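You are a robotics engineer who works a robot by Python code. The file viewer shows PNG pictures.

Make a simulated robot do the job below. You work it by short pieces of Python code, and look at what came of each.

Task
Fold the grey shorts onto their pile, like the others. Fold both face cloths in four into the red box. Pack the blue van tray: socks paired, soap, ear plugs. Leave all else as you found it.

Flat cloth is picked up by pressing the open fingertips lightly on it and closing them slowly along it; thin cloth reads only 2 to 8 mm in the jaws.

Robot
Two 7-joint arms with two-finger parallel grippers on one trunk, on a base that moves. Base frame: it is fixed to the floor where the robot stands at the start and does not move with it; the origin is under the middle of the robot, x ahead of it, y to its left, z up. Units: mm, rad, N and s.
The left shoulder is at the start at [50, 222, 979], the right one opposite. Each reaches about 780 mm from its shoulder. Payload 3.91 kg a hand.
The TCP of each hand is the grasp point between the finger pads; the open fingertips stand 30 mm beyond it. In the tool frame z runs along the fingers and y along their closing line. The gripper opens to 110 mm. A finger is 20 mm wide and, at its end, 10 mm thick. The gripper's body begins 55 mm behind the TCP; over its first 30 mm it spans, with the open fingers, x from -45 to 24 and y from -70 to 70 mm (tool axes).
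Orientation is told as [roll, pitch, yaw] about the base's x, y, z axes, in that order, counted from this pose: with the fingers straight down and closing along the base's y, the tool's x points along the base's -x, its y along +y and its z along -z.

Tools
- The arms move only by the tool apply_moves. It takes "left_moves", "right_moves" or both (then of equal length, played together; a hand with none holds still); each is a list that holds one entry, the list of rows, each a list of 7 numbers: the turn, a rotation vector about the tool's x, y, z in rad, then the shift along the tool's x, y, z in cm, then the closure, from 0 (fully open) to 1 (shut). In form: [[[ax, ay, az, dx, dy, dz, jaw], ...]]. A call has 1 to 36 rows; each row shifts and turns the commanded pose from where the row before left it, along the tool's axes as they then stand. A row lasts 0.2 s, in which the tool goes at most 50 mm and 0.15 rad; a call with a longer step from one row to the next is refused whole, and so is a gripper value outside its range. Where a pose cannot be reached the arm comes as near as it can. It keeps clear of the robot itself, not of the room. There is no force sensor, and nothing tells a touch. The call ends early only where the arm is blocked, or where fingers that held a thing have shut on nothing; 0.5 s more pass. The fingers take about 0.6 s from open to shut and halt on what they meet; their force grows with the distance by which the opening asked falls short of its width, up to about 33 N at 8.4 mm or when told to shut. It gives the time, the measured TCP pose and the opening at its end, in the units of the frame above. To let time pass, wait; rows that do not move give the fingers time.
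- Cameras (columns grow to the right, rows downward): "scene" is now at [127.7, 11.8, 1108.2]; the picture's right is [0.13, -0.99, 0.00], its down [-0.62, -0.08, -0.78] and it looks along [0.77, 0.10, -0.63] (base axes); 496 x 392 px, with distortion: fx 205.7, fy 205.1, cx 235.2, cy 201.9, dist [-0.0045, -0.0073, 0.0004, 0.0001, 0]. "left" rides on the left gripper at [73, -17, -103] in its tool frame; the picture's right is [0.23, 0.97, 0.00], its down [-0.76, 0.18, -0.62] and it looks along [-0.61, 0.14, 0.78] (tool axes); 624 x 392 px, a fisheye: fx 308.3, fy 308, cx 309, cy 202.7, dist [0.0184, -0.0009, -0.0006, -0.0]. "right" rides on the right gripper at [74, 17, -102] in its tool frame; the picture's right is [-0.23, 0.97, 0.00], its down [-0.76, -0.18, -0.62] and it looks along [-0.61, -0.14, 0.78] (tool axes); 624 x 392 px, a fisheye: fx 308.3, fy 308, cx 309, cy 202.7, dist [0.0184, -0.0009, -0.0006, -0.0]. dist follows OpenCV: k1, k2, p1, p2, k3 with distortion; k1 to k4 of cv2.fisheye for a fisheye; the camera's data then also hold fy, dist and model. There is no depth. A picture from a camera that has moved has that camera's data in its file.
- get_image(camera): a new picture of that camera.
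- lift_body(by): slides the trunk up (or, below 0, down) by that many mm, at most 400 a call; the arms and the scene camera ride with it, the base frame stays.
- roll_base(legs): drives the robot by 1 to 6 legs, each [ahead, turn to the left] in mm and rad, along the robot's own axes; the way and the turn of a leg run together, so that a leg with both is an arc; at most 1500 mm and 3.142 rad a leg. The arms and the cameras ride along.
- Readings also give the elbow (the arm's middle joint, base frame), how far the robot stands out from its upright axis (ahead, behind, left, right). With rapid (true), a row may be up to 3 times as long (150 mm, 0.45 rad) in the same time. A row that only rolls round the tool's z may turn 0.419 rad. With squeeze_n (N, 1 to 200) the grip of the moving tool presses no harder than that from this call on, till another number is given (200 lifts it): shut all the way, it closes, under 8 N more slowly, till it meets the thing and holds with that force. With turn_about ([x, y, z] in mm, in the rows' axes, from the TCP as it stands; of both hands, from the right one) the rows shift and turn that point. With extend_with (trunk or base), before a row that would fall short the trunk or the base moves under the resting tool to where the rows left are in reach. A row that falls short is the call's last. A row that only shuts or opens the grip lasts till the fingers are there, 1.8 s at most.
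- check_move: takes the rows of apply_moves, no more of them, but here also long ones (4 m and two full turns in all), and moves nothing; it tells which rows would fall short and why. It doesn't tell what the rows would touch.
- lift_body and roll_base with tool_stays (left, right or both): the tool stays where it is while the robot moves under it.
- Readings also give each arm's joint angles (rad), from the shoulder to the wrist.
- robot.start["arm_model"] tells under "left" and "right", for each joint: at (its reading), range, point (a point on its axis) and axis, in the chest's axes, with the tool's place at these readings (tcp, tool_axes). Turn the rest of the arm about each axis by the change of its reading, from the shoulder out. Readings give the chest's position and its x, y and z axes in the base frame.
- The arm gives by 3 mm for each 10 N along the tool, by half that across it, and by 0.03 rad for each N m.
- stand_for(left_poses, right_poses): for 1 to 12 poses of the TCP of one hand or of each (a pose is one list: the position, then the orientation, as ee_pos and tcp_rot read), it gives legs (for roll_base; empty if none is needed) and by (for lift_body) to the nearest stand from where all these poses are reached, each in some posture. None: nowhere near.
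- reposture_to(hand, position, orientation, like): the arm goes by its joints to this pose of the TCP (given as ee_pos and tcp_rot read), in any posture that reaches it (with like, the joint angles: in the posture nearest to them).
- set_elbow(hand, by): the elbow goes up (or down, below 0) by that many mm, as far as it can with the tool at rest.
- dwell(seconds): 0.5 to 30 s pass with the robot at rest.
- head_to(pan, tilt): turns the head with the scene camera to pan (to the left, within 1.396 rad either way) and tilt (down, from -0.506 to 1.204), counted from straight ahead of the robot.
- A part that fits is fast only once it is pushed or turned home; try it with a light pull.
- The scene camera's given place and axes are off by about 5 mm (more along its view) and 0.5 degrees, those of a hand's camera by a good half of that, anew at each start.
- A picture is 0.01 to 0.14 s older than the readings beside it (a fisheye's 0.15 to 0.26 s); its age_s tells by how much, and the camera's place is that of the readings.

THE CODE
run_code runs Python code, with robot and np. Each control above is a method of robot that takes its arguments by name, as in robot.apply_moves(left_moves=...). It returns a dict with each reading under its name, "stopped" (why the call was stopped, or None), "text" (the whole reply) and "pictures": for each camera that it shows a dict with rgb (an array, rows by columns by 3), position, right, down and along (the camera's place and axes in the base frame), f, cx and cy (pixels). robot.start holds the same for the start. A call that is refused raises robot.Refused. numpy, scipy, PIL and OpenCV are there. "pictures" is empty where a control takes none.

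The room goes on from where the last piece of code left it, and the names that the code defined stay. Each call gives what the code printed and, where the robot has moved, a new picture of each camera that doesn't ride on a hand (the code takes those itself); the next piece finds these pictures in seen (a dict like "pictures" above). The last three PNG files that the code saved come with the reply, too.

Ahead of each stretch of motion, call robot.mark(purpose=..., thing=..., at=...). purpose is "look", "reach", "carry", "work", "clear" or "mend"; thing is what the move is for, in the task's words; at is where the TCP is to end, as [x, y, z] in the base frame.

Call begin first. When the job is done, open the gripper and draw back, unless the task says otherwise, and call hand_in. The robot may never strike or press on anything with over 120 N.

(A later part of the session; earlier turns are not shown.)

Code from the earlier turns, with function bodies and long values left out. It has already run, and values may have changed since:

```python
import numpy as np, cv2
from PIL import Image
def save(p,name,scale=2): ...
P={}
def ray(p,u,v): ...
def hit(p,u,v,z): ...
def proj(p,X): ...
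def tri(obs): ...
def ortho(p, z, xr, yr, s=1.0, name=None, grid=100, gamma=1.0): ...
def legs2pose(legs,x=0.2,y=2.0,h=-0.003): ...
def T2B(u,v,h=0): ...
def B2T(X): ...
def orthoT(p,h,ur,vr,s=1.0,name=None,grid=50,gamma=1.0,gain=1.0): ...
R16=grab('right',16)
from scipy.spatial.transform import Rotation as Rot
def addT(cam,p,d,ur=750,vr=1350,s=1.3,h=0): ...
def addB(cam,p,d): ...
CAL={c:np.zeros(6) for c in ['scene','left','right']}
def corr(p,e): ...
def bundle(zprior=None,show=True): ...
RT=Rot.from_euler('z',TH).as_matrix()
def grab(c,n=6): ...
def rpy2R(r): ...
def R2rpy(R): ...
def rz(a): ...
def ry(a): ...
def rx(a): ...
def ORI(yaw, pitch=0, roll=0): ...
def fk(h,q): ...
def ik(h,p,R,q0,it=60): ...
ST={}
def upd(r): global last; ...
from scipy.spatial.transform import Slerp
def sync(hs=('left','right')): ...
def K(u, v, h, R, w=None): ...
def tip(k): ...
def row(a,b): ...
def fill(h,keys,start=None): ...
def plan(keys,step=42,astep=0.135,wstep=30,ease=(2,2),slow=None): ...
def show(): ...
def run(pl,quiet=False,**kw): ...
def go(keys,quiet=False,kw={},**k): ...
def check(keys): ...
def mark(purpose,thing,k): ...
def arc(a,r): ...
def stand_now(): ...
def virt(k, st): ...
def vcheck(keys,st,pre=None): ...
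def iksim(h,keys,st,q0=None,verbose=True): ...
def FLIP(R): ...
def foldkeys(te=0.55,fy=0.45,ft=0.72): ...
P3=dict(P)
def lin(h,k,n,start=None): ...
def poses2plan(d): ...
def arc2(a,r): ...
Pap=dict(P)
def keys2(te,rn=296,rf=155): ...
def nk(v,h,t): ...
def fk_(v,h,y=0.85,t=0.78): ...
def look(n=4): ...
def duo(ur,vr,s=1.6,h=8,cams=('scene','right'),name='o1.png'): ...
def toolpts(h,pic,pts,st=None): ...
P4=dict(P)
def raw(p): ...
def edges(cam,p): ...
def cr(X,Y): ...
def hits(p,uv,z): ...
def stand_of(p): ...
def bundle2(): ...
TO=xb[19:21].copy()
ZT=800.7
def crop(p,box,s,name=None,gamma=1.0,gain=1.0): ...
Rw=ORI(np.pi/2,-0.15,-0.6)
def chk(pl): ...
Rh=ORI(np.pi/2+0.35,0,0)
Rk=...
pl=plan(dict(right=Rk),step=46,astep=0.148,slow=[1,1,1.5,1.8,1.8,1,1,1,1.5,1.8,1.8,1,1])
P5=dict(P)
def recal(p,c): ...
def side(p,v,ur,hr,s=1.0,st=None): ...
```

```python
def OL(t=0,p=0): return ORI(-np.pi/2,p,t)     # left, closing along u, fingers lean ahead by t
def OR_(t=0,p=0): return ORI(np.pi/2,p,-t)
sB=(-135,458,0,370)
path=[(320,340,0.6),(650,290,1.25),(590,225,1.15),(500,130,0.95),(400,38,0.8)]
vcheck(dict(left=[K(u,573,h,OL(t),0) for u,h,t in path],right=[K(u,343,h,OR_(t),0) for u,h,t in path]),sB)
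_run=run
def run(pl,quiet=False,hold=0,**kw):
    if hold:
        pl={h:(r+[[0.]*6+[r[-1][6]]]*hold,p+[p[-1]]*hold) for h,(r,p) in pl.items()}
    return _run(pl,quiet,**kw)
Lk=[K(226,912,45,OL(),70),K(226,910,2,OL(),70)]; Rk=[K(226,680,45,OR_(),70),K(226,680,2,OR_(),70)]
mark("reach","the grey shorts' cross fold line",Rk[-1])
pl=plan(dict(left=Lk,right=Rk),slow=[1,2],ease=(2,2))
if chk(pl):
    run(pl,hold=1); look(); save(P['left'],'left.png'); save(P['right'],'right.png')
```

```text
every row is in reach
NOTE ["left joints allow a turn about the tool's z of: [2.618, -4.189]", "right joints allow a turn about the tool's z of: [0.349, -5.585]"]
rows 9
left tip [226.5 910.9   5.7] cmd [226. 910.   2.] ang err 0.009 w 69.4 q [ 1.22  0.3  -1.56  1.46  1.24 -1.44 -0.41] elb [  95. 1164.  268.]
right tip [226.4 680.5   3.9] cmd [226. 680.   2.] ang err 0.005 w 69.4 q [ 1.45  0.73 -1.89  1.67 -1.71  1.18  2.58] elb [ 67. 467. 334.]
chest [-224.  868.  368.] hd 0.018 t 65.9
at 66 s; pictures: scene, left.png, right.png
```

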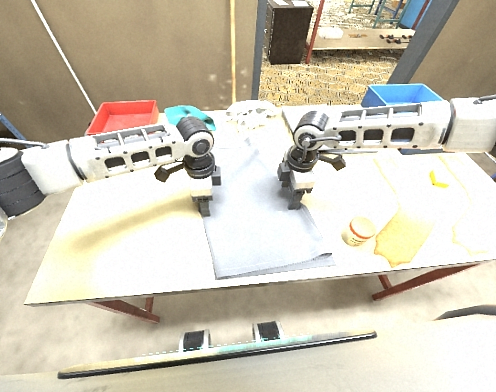

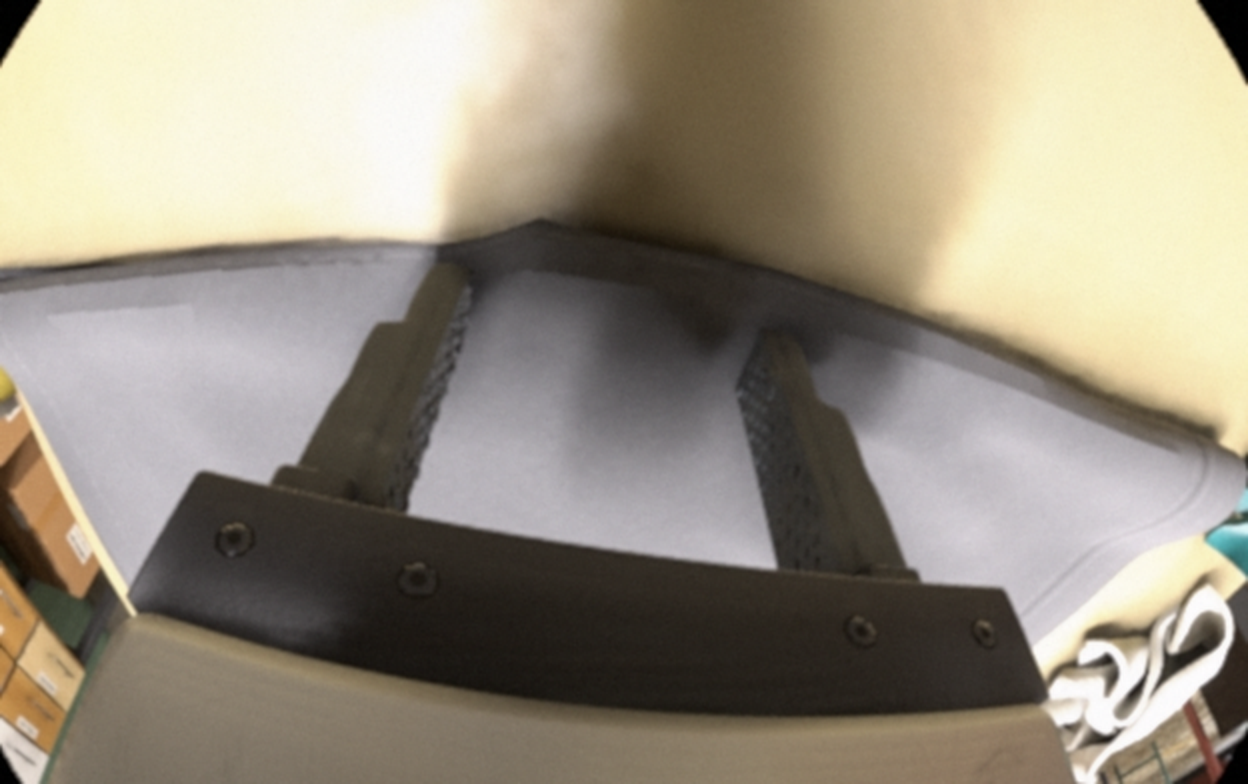

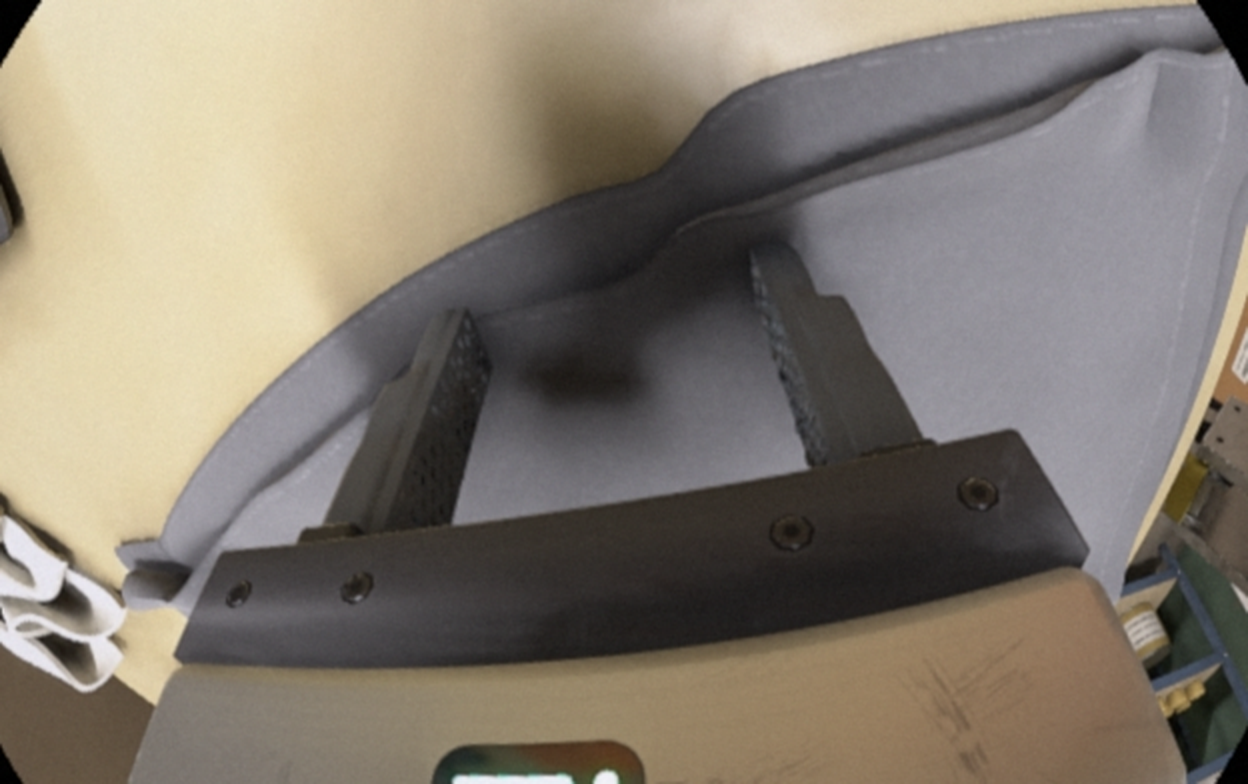

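```python
def pinch(ks,n=9,wait=2):
    d={}
    for h,k in ks.items():
        k=dict(k); k['w']=0; ps=lin(h,k,n)
        for p in ps: p['p'][2]=k['p'][2]
        d[h]=ps+[ps[-1]]*wait
    return run(poses2plan(d))
kL=K(226,910,2.5,OL(),0); kR=K(226,681,0.8,OR_(),0)
mark("work","pinch the grey shorts at the fold line",kR)
pinch(dict(left=kL,right=kR),10)
look(); save(P['right'],'o1.png')
if ST['left']['w']>1.5 and ST['right']['w']>1.5:
    Lk=[K(226,910,70,OL(),0)]; Rk=[K(226,681,70,OR_(),0)]
    mark("carry","the grey shorts",Rk[-1])
    run(plan(dict(left=Lk,right=Rk),step=30),hold=1); look(); save(P['left'],'left.png'); save(P['right'],'right.png')
```

```text
NOTE ["left joints allow a turn about the tool's z of: [2.618, -4.189]", "right joints allow a turn about the tool's z of: [0.349, -5.585]"]
rows 12
left tip [226.9 911.    5.9] cmd [226.  910.    2.5] ang err 0.012 w 8.6 q [ 1.22  0.3  -1.55  1.46  1.24 -1.44 -0.42] elb [  94. 1166.  267.]
right tip [225.7 682.4   4.6] cmd [226.  681.    0.8] ang err 0.010 w 8.3 q [ 1.45  0.73 -1.88  1.68 -1.7   1.18  2.57] elb [ 66. 466. 333.]
chest [-224.  868.  368.] hd 0.018 t 74.7
NOTE ["left joints allow a turn about the tool's z of: [2.618, -3.665]", "right joints allow a turn about the tool's z of: [0.349, -5.585]"]
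rows 6
left tip [226.3 911.9  70.4] cmd [226. 910.  70.] ang err 0.005 w 8.3 q [ 1.31  0.33 -1.48  1.55  1.32 -1.57 -0.38] elb [ 101. 1172.  295.]
right tip [225.5 681.4  69.7] cmd [226. 681.  70.] ang err 0.005 w 8.0 q [ 1.58  0.77 -1.85  1.76 -1.61  1.3   2.58] elb [ 60. 456. 366.]
chest [-223.  868.  368.] hd 0.018 t 76.1
at 76 s; pictures: scene, o1.png, left.png, right.png
```

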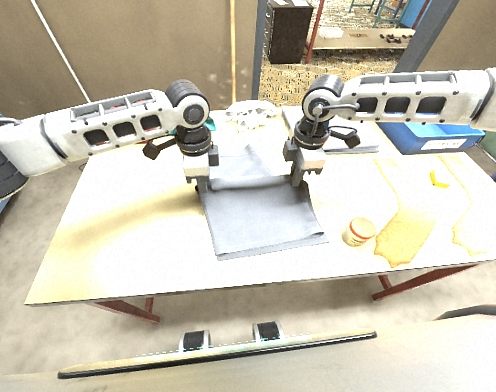

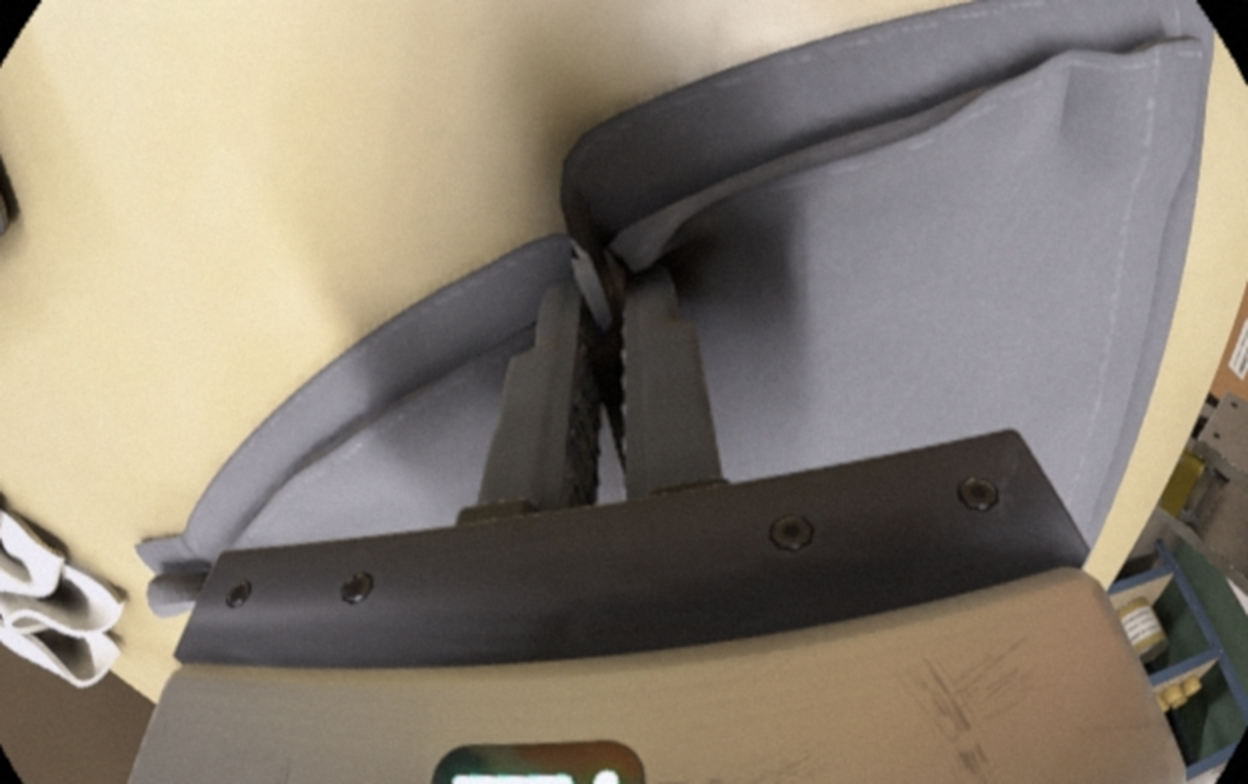

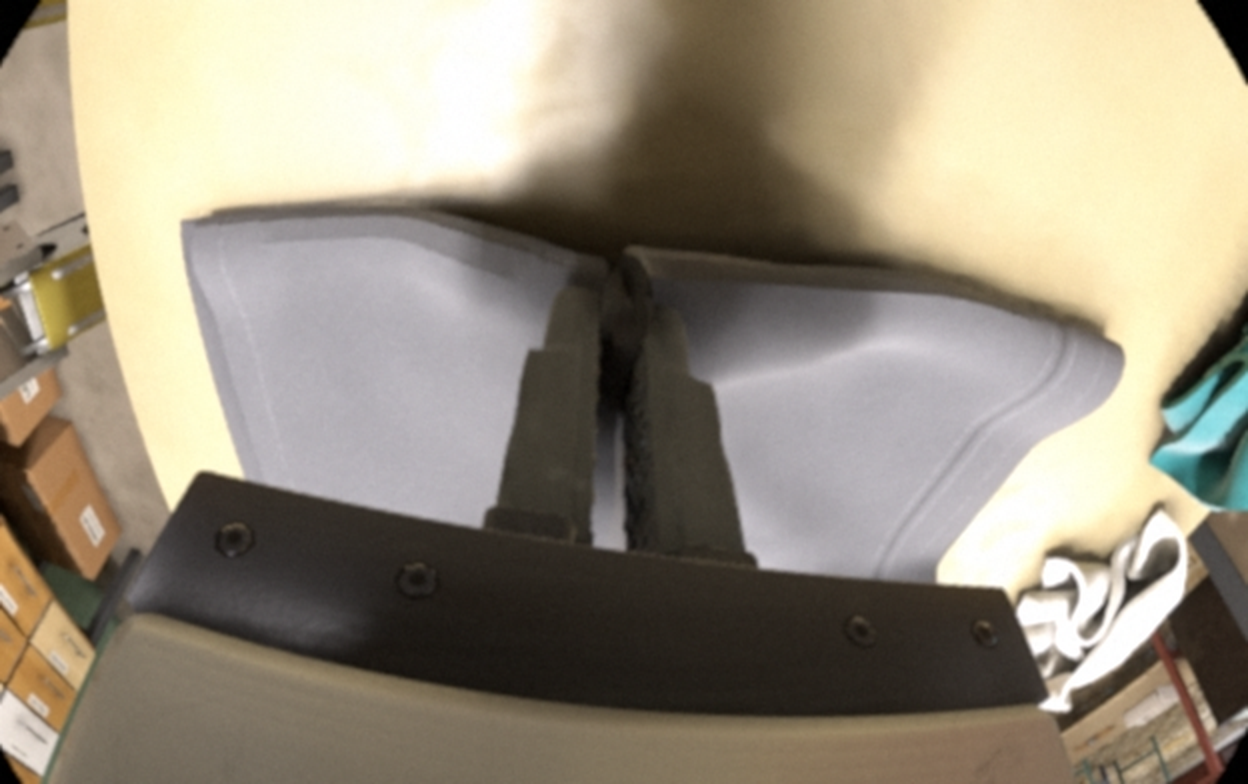

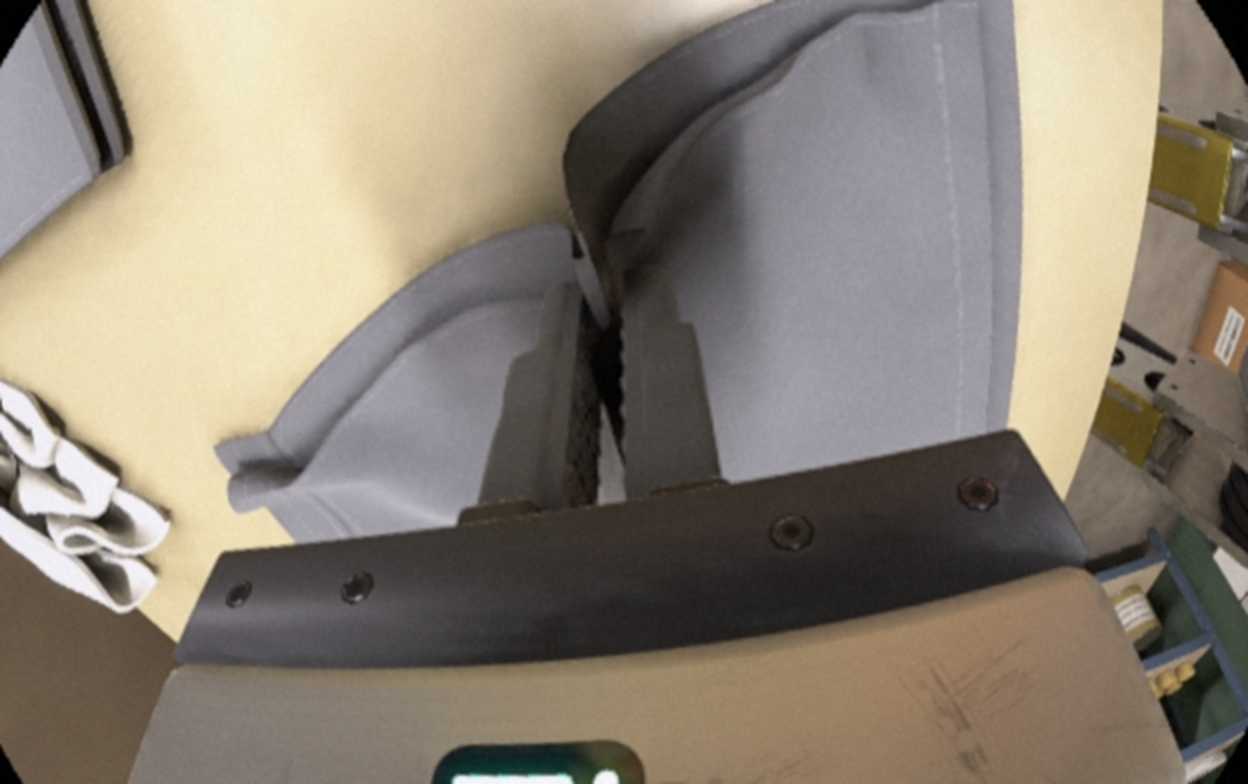

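```python
Lk=[K(228,911,230,OL(0.2),0),K(235,911,350,OL(0.6),0)]; Rk=[K(228,680,230,OR_(0.2),0),K(235,680,350,OR_(0.6),0)]
mark("carry","the grey shorts",K(320,343,350,OR_(0.6)))
pl=plan(dict(left=Lk,right=Rk),step=40)
if chk(pl):
    run(pl,hold=1); look(); save(P['scene'],'scene.png',3); save(P['right'],'right.png')
```

```text
NOTE ["left joints allow a turn about the tool's z of: [2.793, -3.142]", "right joints allow a turn about the tool's z of: [0.175, -5.76]"]
rows 10
left tip [235.  912.7 349.7] cmd [235. 911. 350.] ang err 0.004 w 8.0 q [ 1.87  0.39 -1.32  1.89  1.34 -1.77 -0.15] elb [  91. 1190.  454.]
right tip [235.4 679.7 349.9] cmd [235. 680. 350.] ang err 0.005 w 8.0 q [ 2.11  0.94 -1.58  2.1  -1.63  1.55  2.75] elb [  0. 422. 466.]
chest [-222.  868.  368.] hd 0.018 t 78.5
at 83 s; pictures: scene, scene.png, right.png
```

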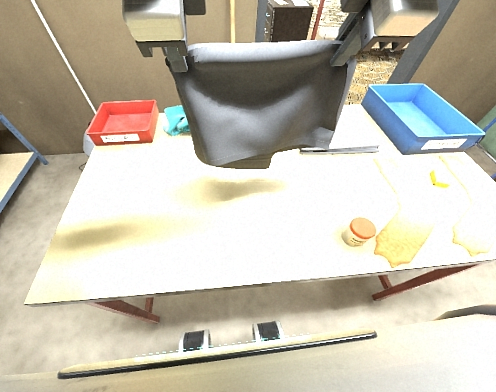

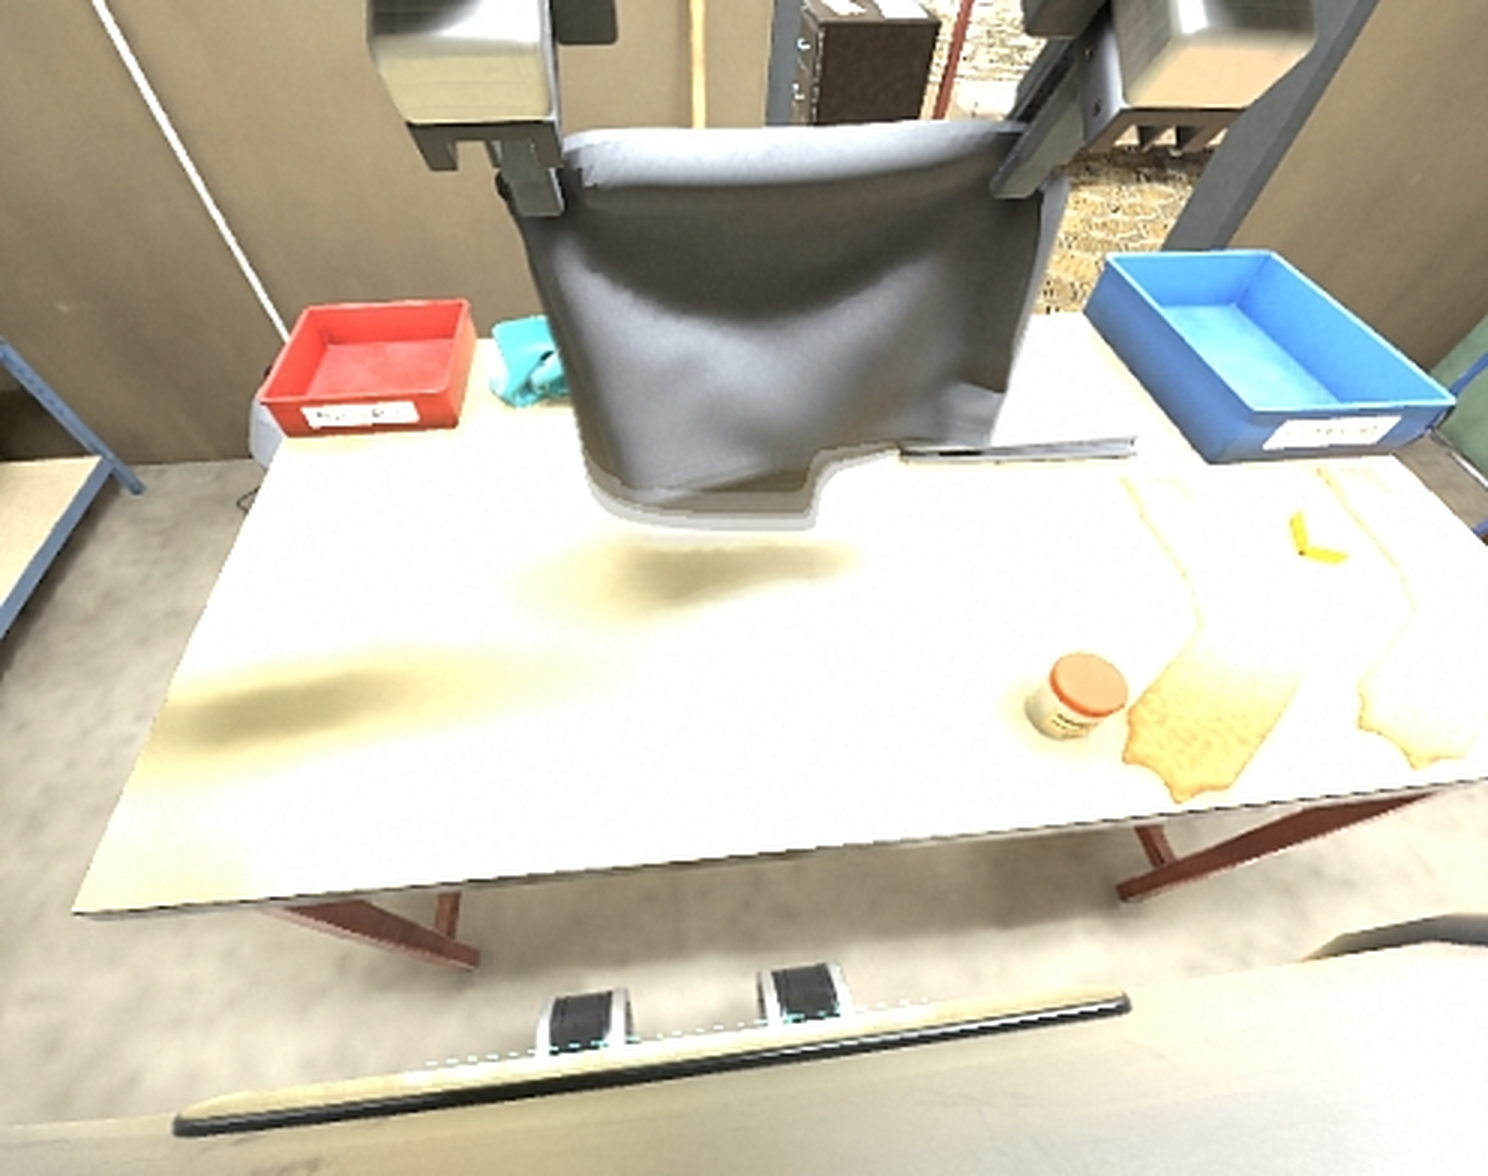

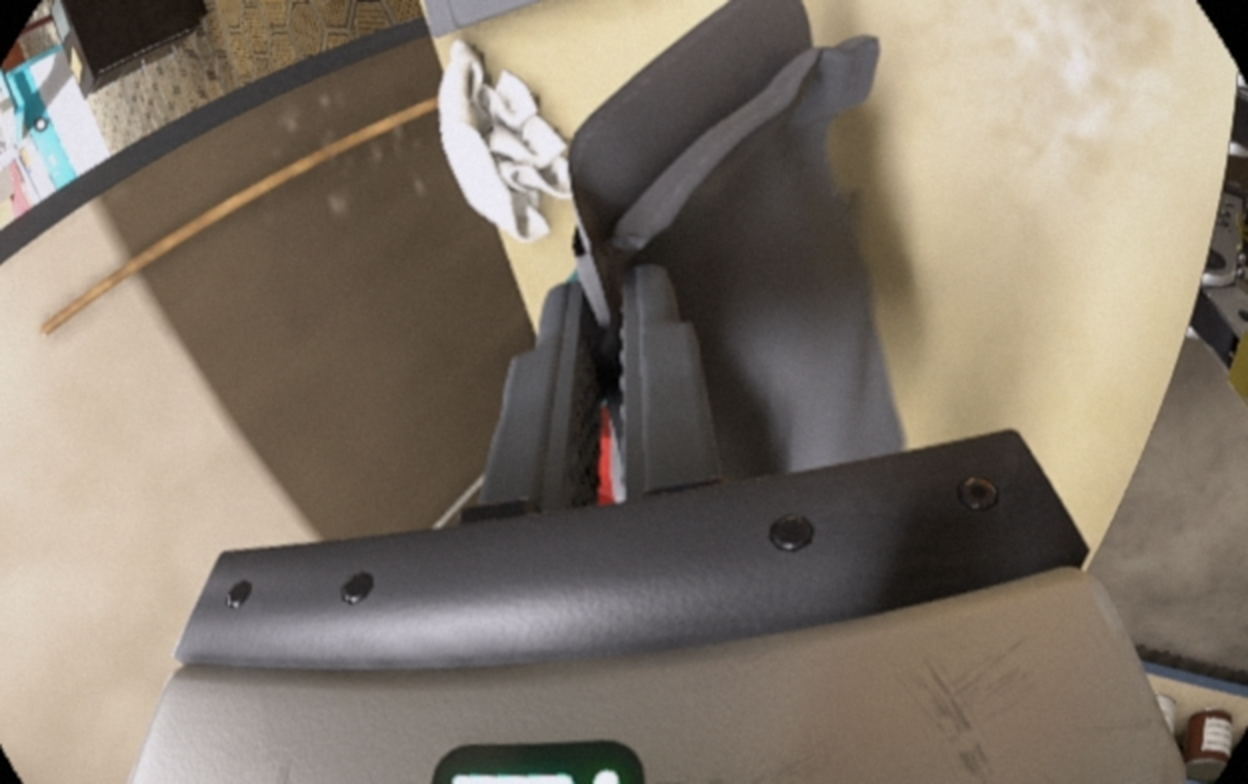

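```python
def roll(legs,**k):
    r=robot.roll_base(legs=[[float(a),float(b)] for a,b in legs],**k); upd(r); sync()
    extra=[l for l in r['text'].split('\n') if not l.startswith(('time','left_','right_','trunk travel','robot x','stands out','chest','head pan'))]
    print('stopped',r['stopped'],extra); show(); return r
roll([[0,-1.589],[370,0],[63,1.571]])
```

```text
stopped None []
left tip [277.3 480.5 349.6] cmd [277.3 480.5 349.6] ang err 0.000 w 7.4 q [ 1.87  0.39 -1.32  1.89  1.34 -1.77 -0.14] elb [147. 764. 454.]
right tip [266.1 247.4 349.5] cmd [266.1 247.4 349.5] ang err 0.000 w 7.0 q [ 2.1   0.94 -1.58  2.1  -1.64  1.55  2.75] elb [ 20.   1. 465.]
chest [-182.  458.  368.] hd -0.034 t 92.6
at 93 s; pictures: scene
```

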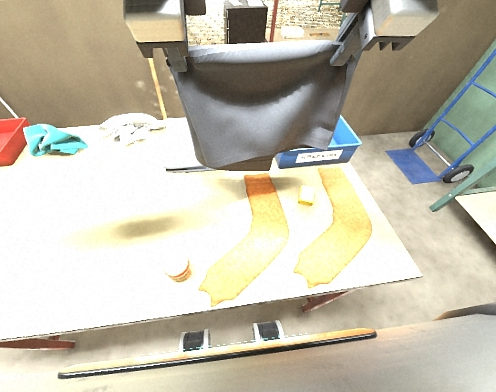

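```python
mark("carry","the grey shorts",K(412,344,38,OR_(0.8)))
roll([[45,0.034]])
path=[(480,335,0.95),(630,300,1.3),(645,268,1.3),(585,204,1.2),(500,120,1.0),(435,56,0.85),(414,40,0.8)]
Lk=[K(u,575,h,OL(t),0) for u,h,t in path]; Rk=[K(u,344,h,OR_(t),0) for u,h,t in path]
pl=plan(dict(left=Lk,right=Rk),step=36,slow=[1,1,1.3,1.1,1.1,1.1,1.3]); print(len(pl['left'][0]))
if chk(pl):
    run(pl,hold=1); look(); save(P['left'],'left.png'); save(P['right'],'right.png'); duo((250,750),(230,730),h=30,cams=('scene','left'))
```

```text
stopped None []
left tip [319.9 494.7 349.6] cmd [319.9 494.7 349.6] ang err 0.000 w 7.4 q [ 1.86  0.39 -1.32  1.89  1.34 -1.77 -0.14] elb [181. 774. 454.]
right tip [316.4 261.2 349.6] cmd [316.4 261.2 349.6] ang err 0.000 w 7.0 q [ 2.1   0.94 -1.58  2.1  -1.64  1.55  2.75] elb [ 78.   7. 465.]
chest [-138.  457.  368.] hd 0.002 t 94.5
23
NOTE ["left joints allow a turn about the tool's z of: [3.665, -4.189]", "right joints allow a turn about the tool's z of: [0.0, -6.283]"]
rows 24
left tip [415.7 574.9  43. ] cmd [414. 575.  40.] ang err 0.007 w 7.4 q [ 1.18  0.6  -1.67  1.78  0.35 -1.17 -0.06] elb [148. 832. 269.]
right tip [415.6 344.1  41.4] cmd [414. 344.  40.] ang err 0.013 w 7.0 q [ 1.1   0.59 -1.56  1.78 -2.83  1.2   3.03] elb [142.  84. 249.]
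chest [-138.  457.  367.] hd 0.002 t 100.0
at 100 s; pictures: scene, left.png, right.png, o1.png
```

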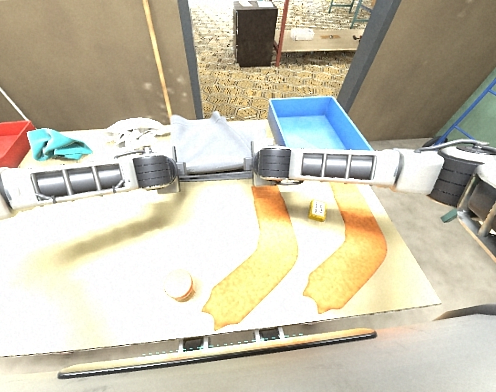

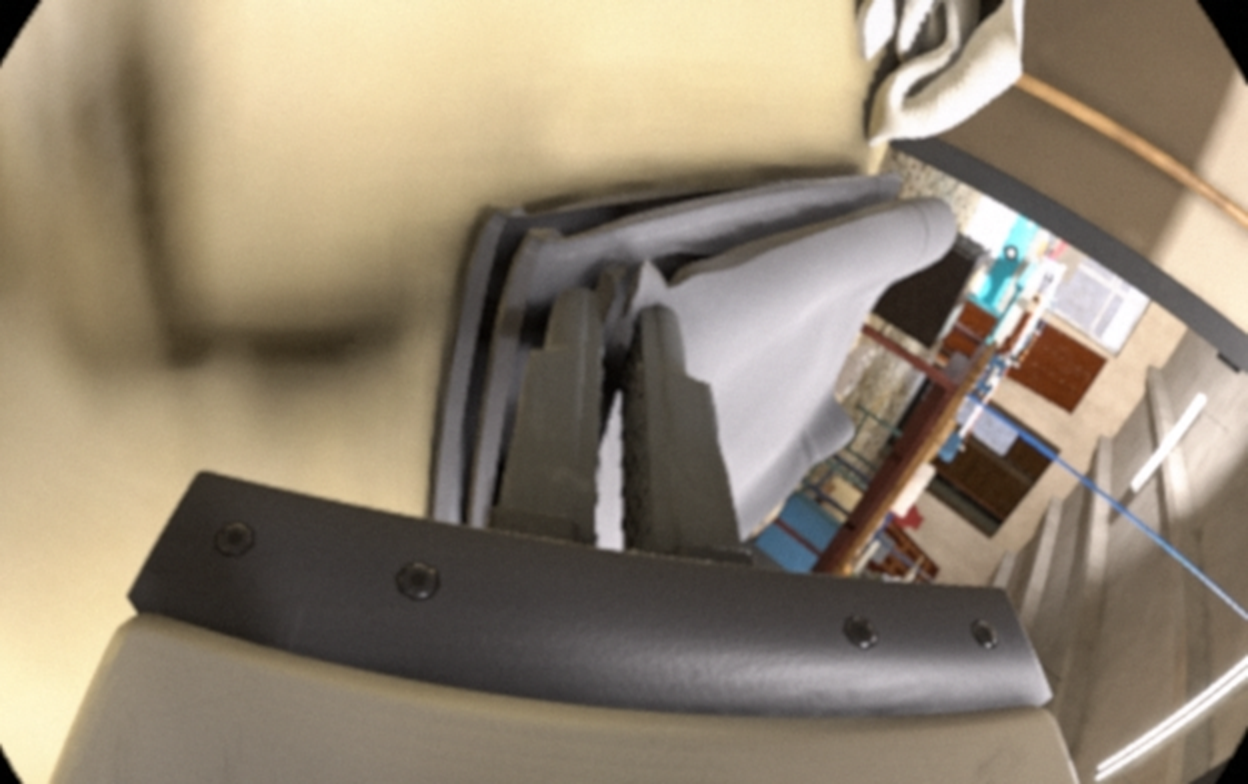

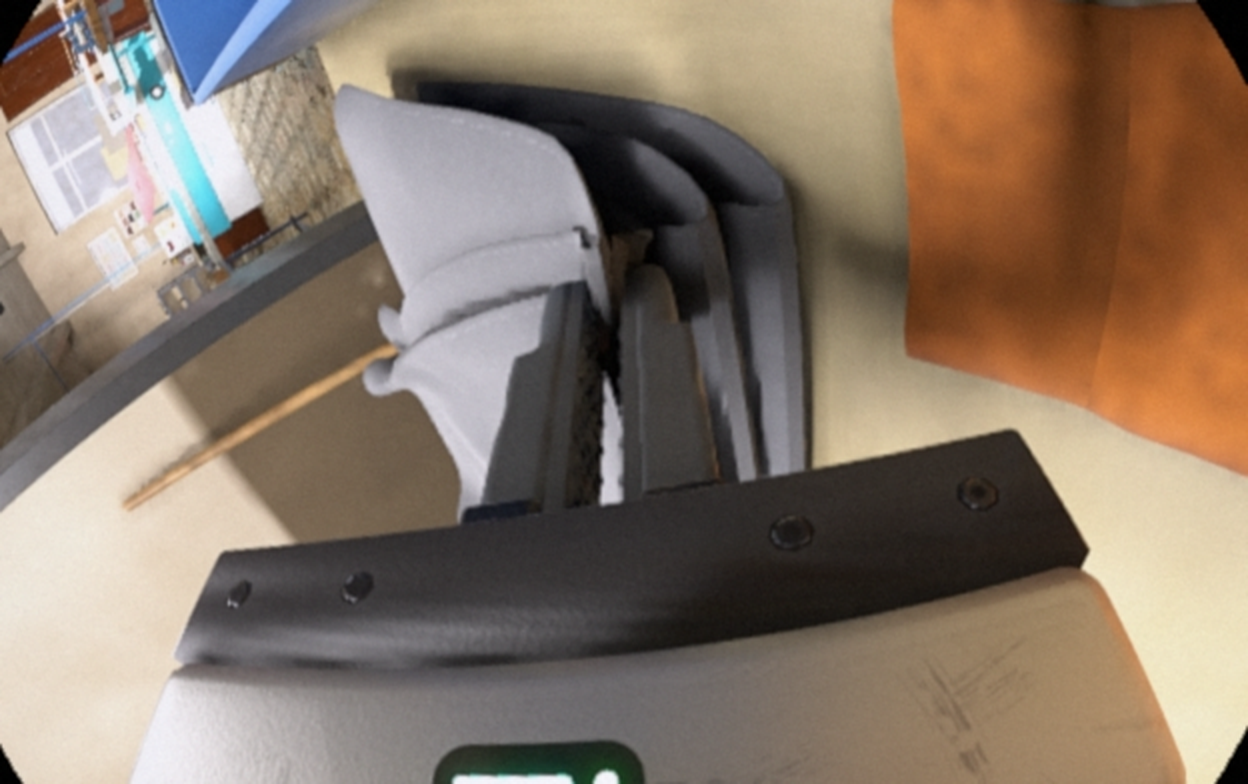

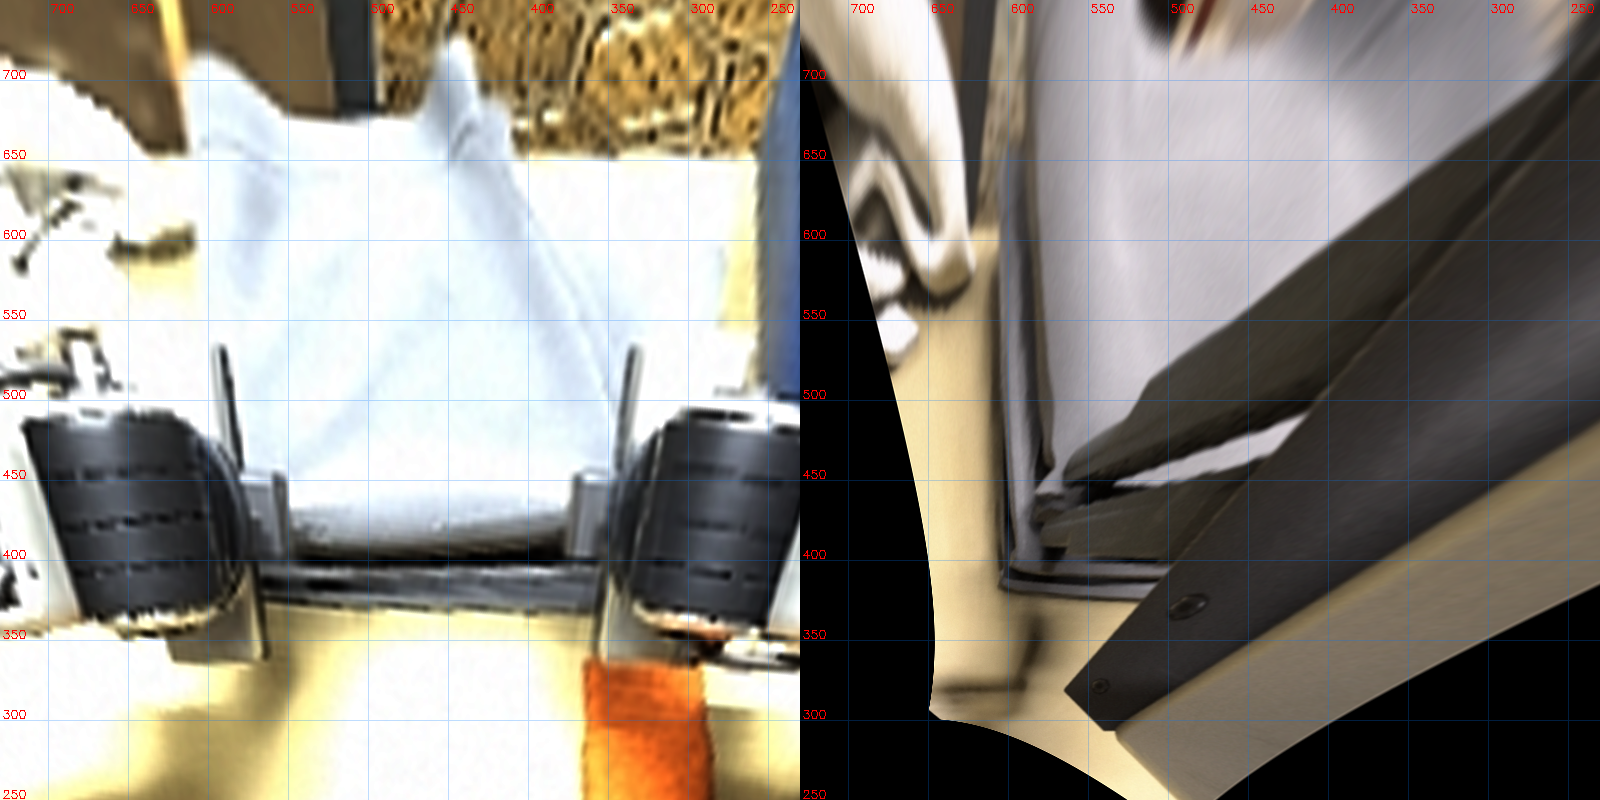

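```python
def TOP(yaw=0,t=0.6,roll=0): return FLIP(ORI(yaw,t,roll))
Lk=[K(422,575,50,OL(0.8),28),K(395,578,56,OL(0.8),34),K(360,590,85,OL(0.8),40),K(400,660,160,Slerp([0,1],Rot.from_matrix([OL(0.8),TOP(0,0.65)]))(0.5).as_matrix(),50),K(520,730,170,TOP(0,0.65),60)]
Rk=[K(422,344,50,OR_(0.8),28),K(395,341,56,OR_(0.8),34),K(360,335,85,OR_(0.8),40),K(370,350,170,Slerp([0,1],Rot.from_matrix([OR_(0.8),TOP(0.2,0.7)]))(0.5).as_matrix(),60),K(440,400,230,TOP(0.2,0.7),80)]
mark("clear","the grey shorts",Rk[-1])
pl=plan(dict(left=Lk,right=Rk),step=42,astep=0.148,slow=[2,2,1.2,1,1]); print(len(pl['left'][0]))
if chk(pl):
    run(pl,hold=1); look(8); P6=dict(P); save(P['left'],'left.png'); save(P['right'],'right.png'); duo((300,750),(230,730),h=35,cams=('scene','right'))
```

```text
19
NOTE ["left joints allow a turn about the tool's z of: [0.698, -5.585]", "right joints allow a turn about the tool's z of: [2.443, -4.363]"]
rows 20
left tip [520.1 729.4 169.9] cmd [520. 730. 170.] ang err 0.003 w 59.2 q [ 1.68  0.76 -1.83  1.37  1.24 -0.9  -2.37] elb [139. 871. 388.]
right tip [440.8 400.9 230.1] cmd [440. 400. 230.] ang err 0.003 w 79.4 q [ 1.7   0.5  -1.64  1.71 -2.08  1.2   1.13] elb [181. 110. 401.]
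chest [-138.  457.  368.] hd 0.002 t 104.3
at 104 s; pictures: scene, left.png, right.png, o1.png
```

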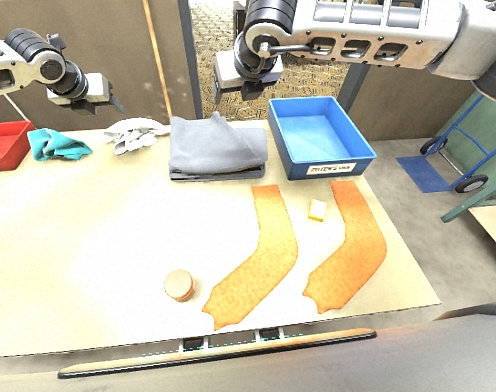

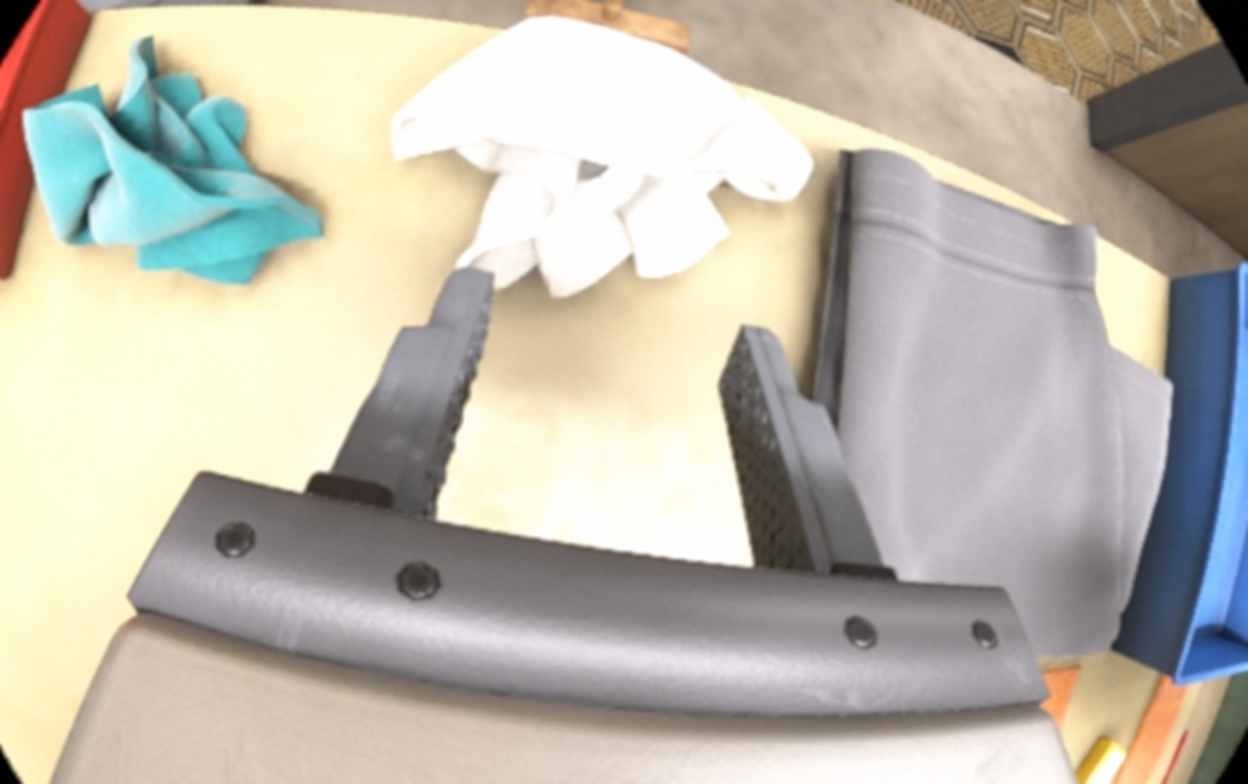

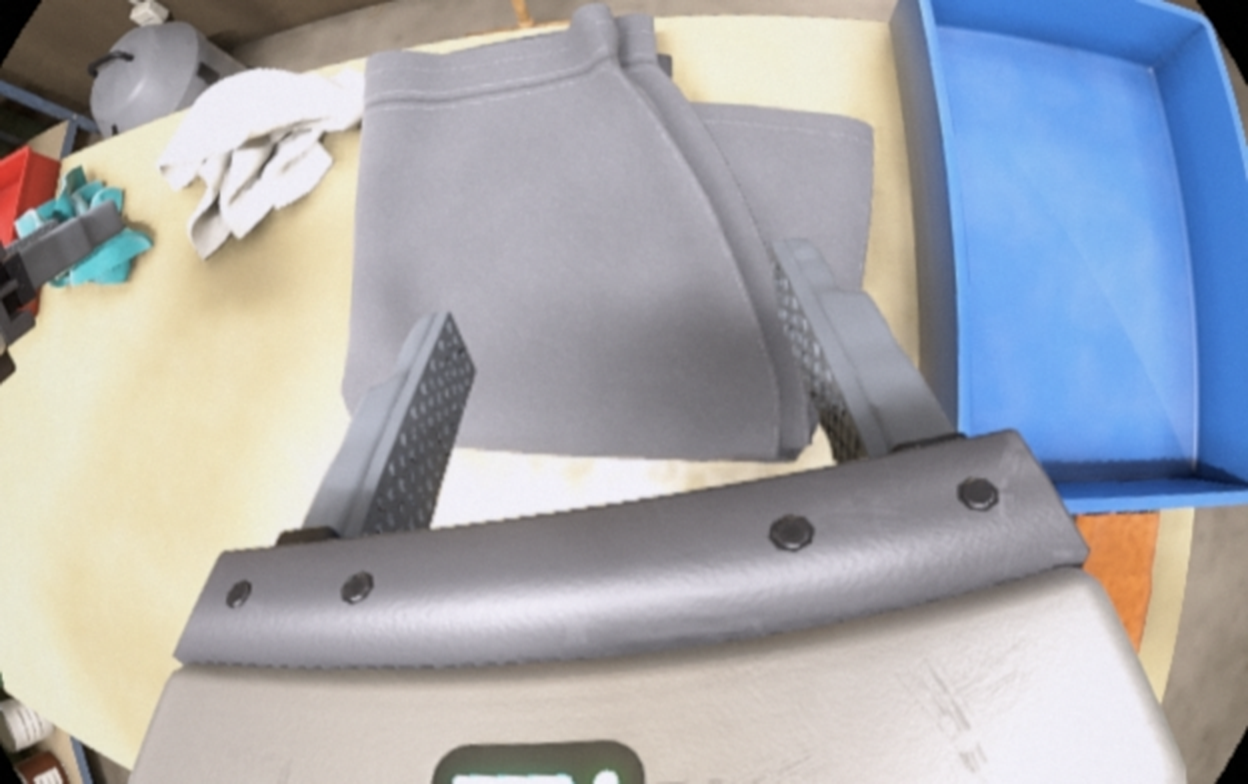

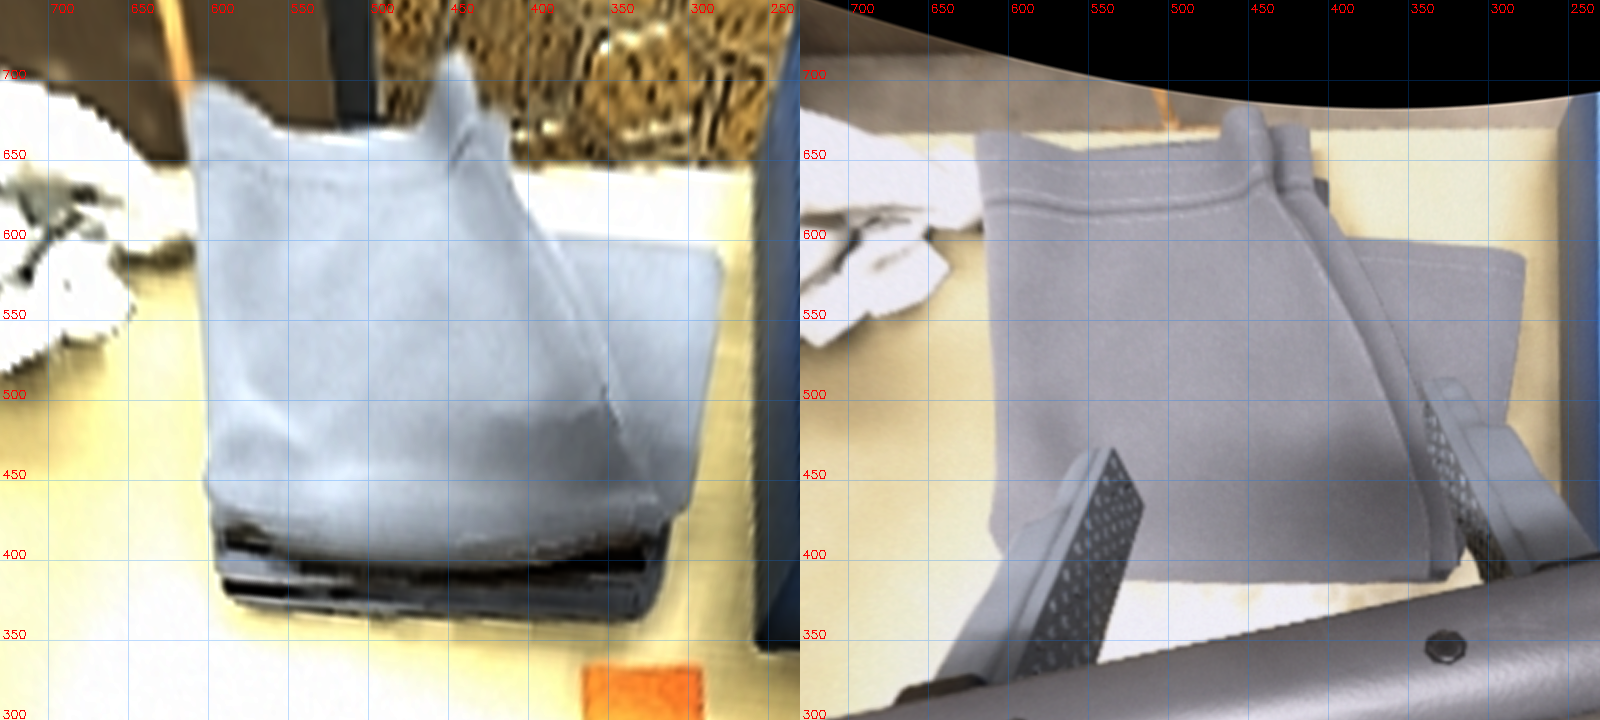

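```python
def enh(p,box,s,lo=120,hi=255,g=2.0):
    x0,y0,x1,y1=box; im=p['rgb'][y0:y1,x0:x1].astype(np.float32)
    im=cv2.resize(im,None,fx=s,fy=s,interpolation=cv2.INTER_CUBIC)
    return (255*np.clip((im-lo)/(hi-lo),0,1)**g).astype(np.uint8)
Lw=grab('left',24); Rw_=grab('right',24)
Image.fromarray(enh(Lw,(185,0,415,160),6,150,256,2.5)).save('o1.png')
Image.fromarray(np.hstack([enh(Pap['right'],(464,15,624,175),5,40,245,1.6),enh(Rw_,(50,0,210,160),5,40,250,1.6)])).save('o2.png')
Image.fromarray(np.hstack([enh(P5['right'],(0,125,125,285),5,20,235,1.4),enh(P4['right'],(0,115,125,275),5,20,235,1.4)])).save('o3.png')
```

```text
at 104 s; pictures: o1.png, o2.png, o3.png
```

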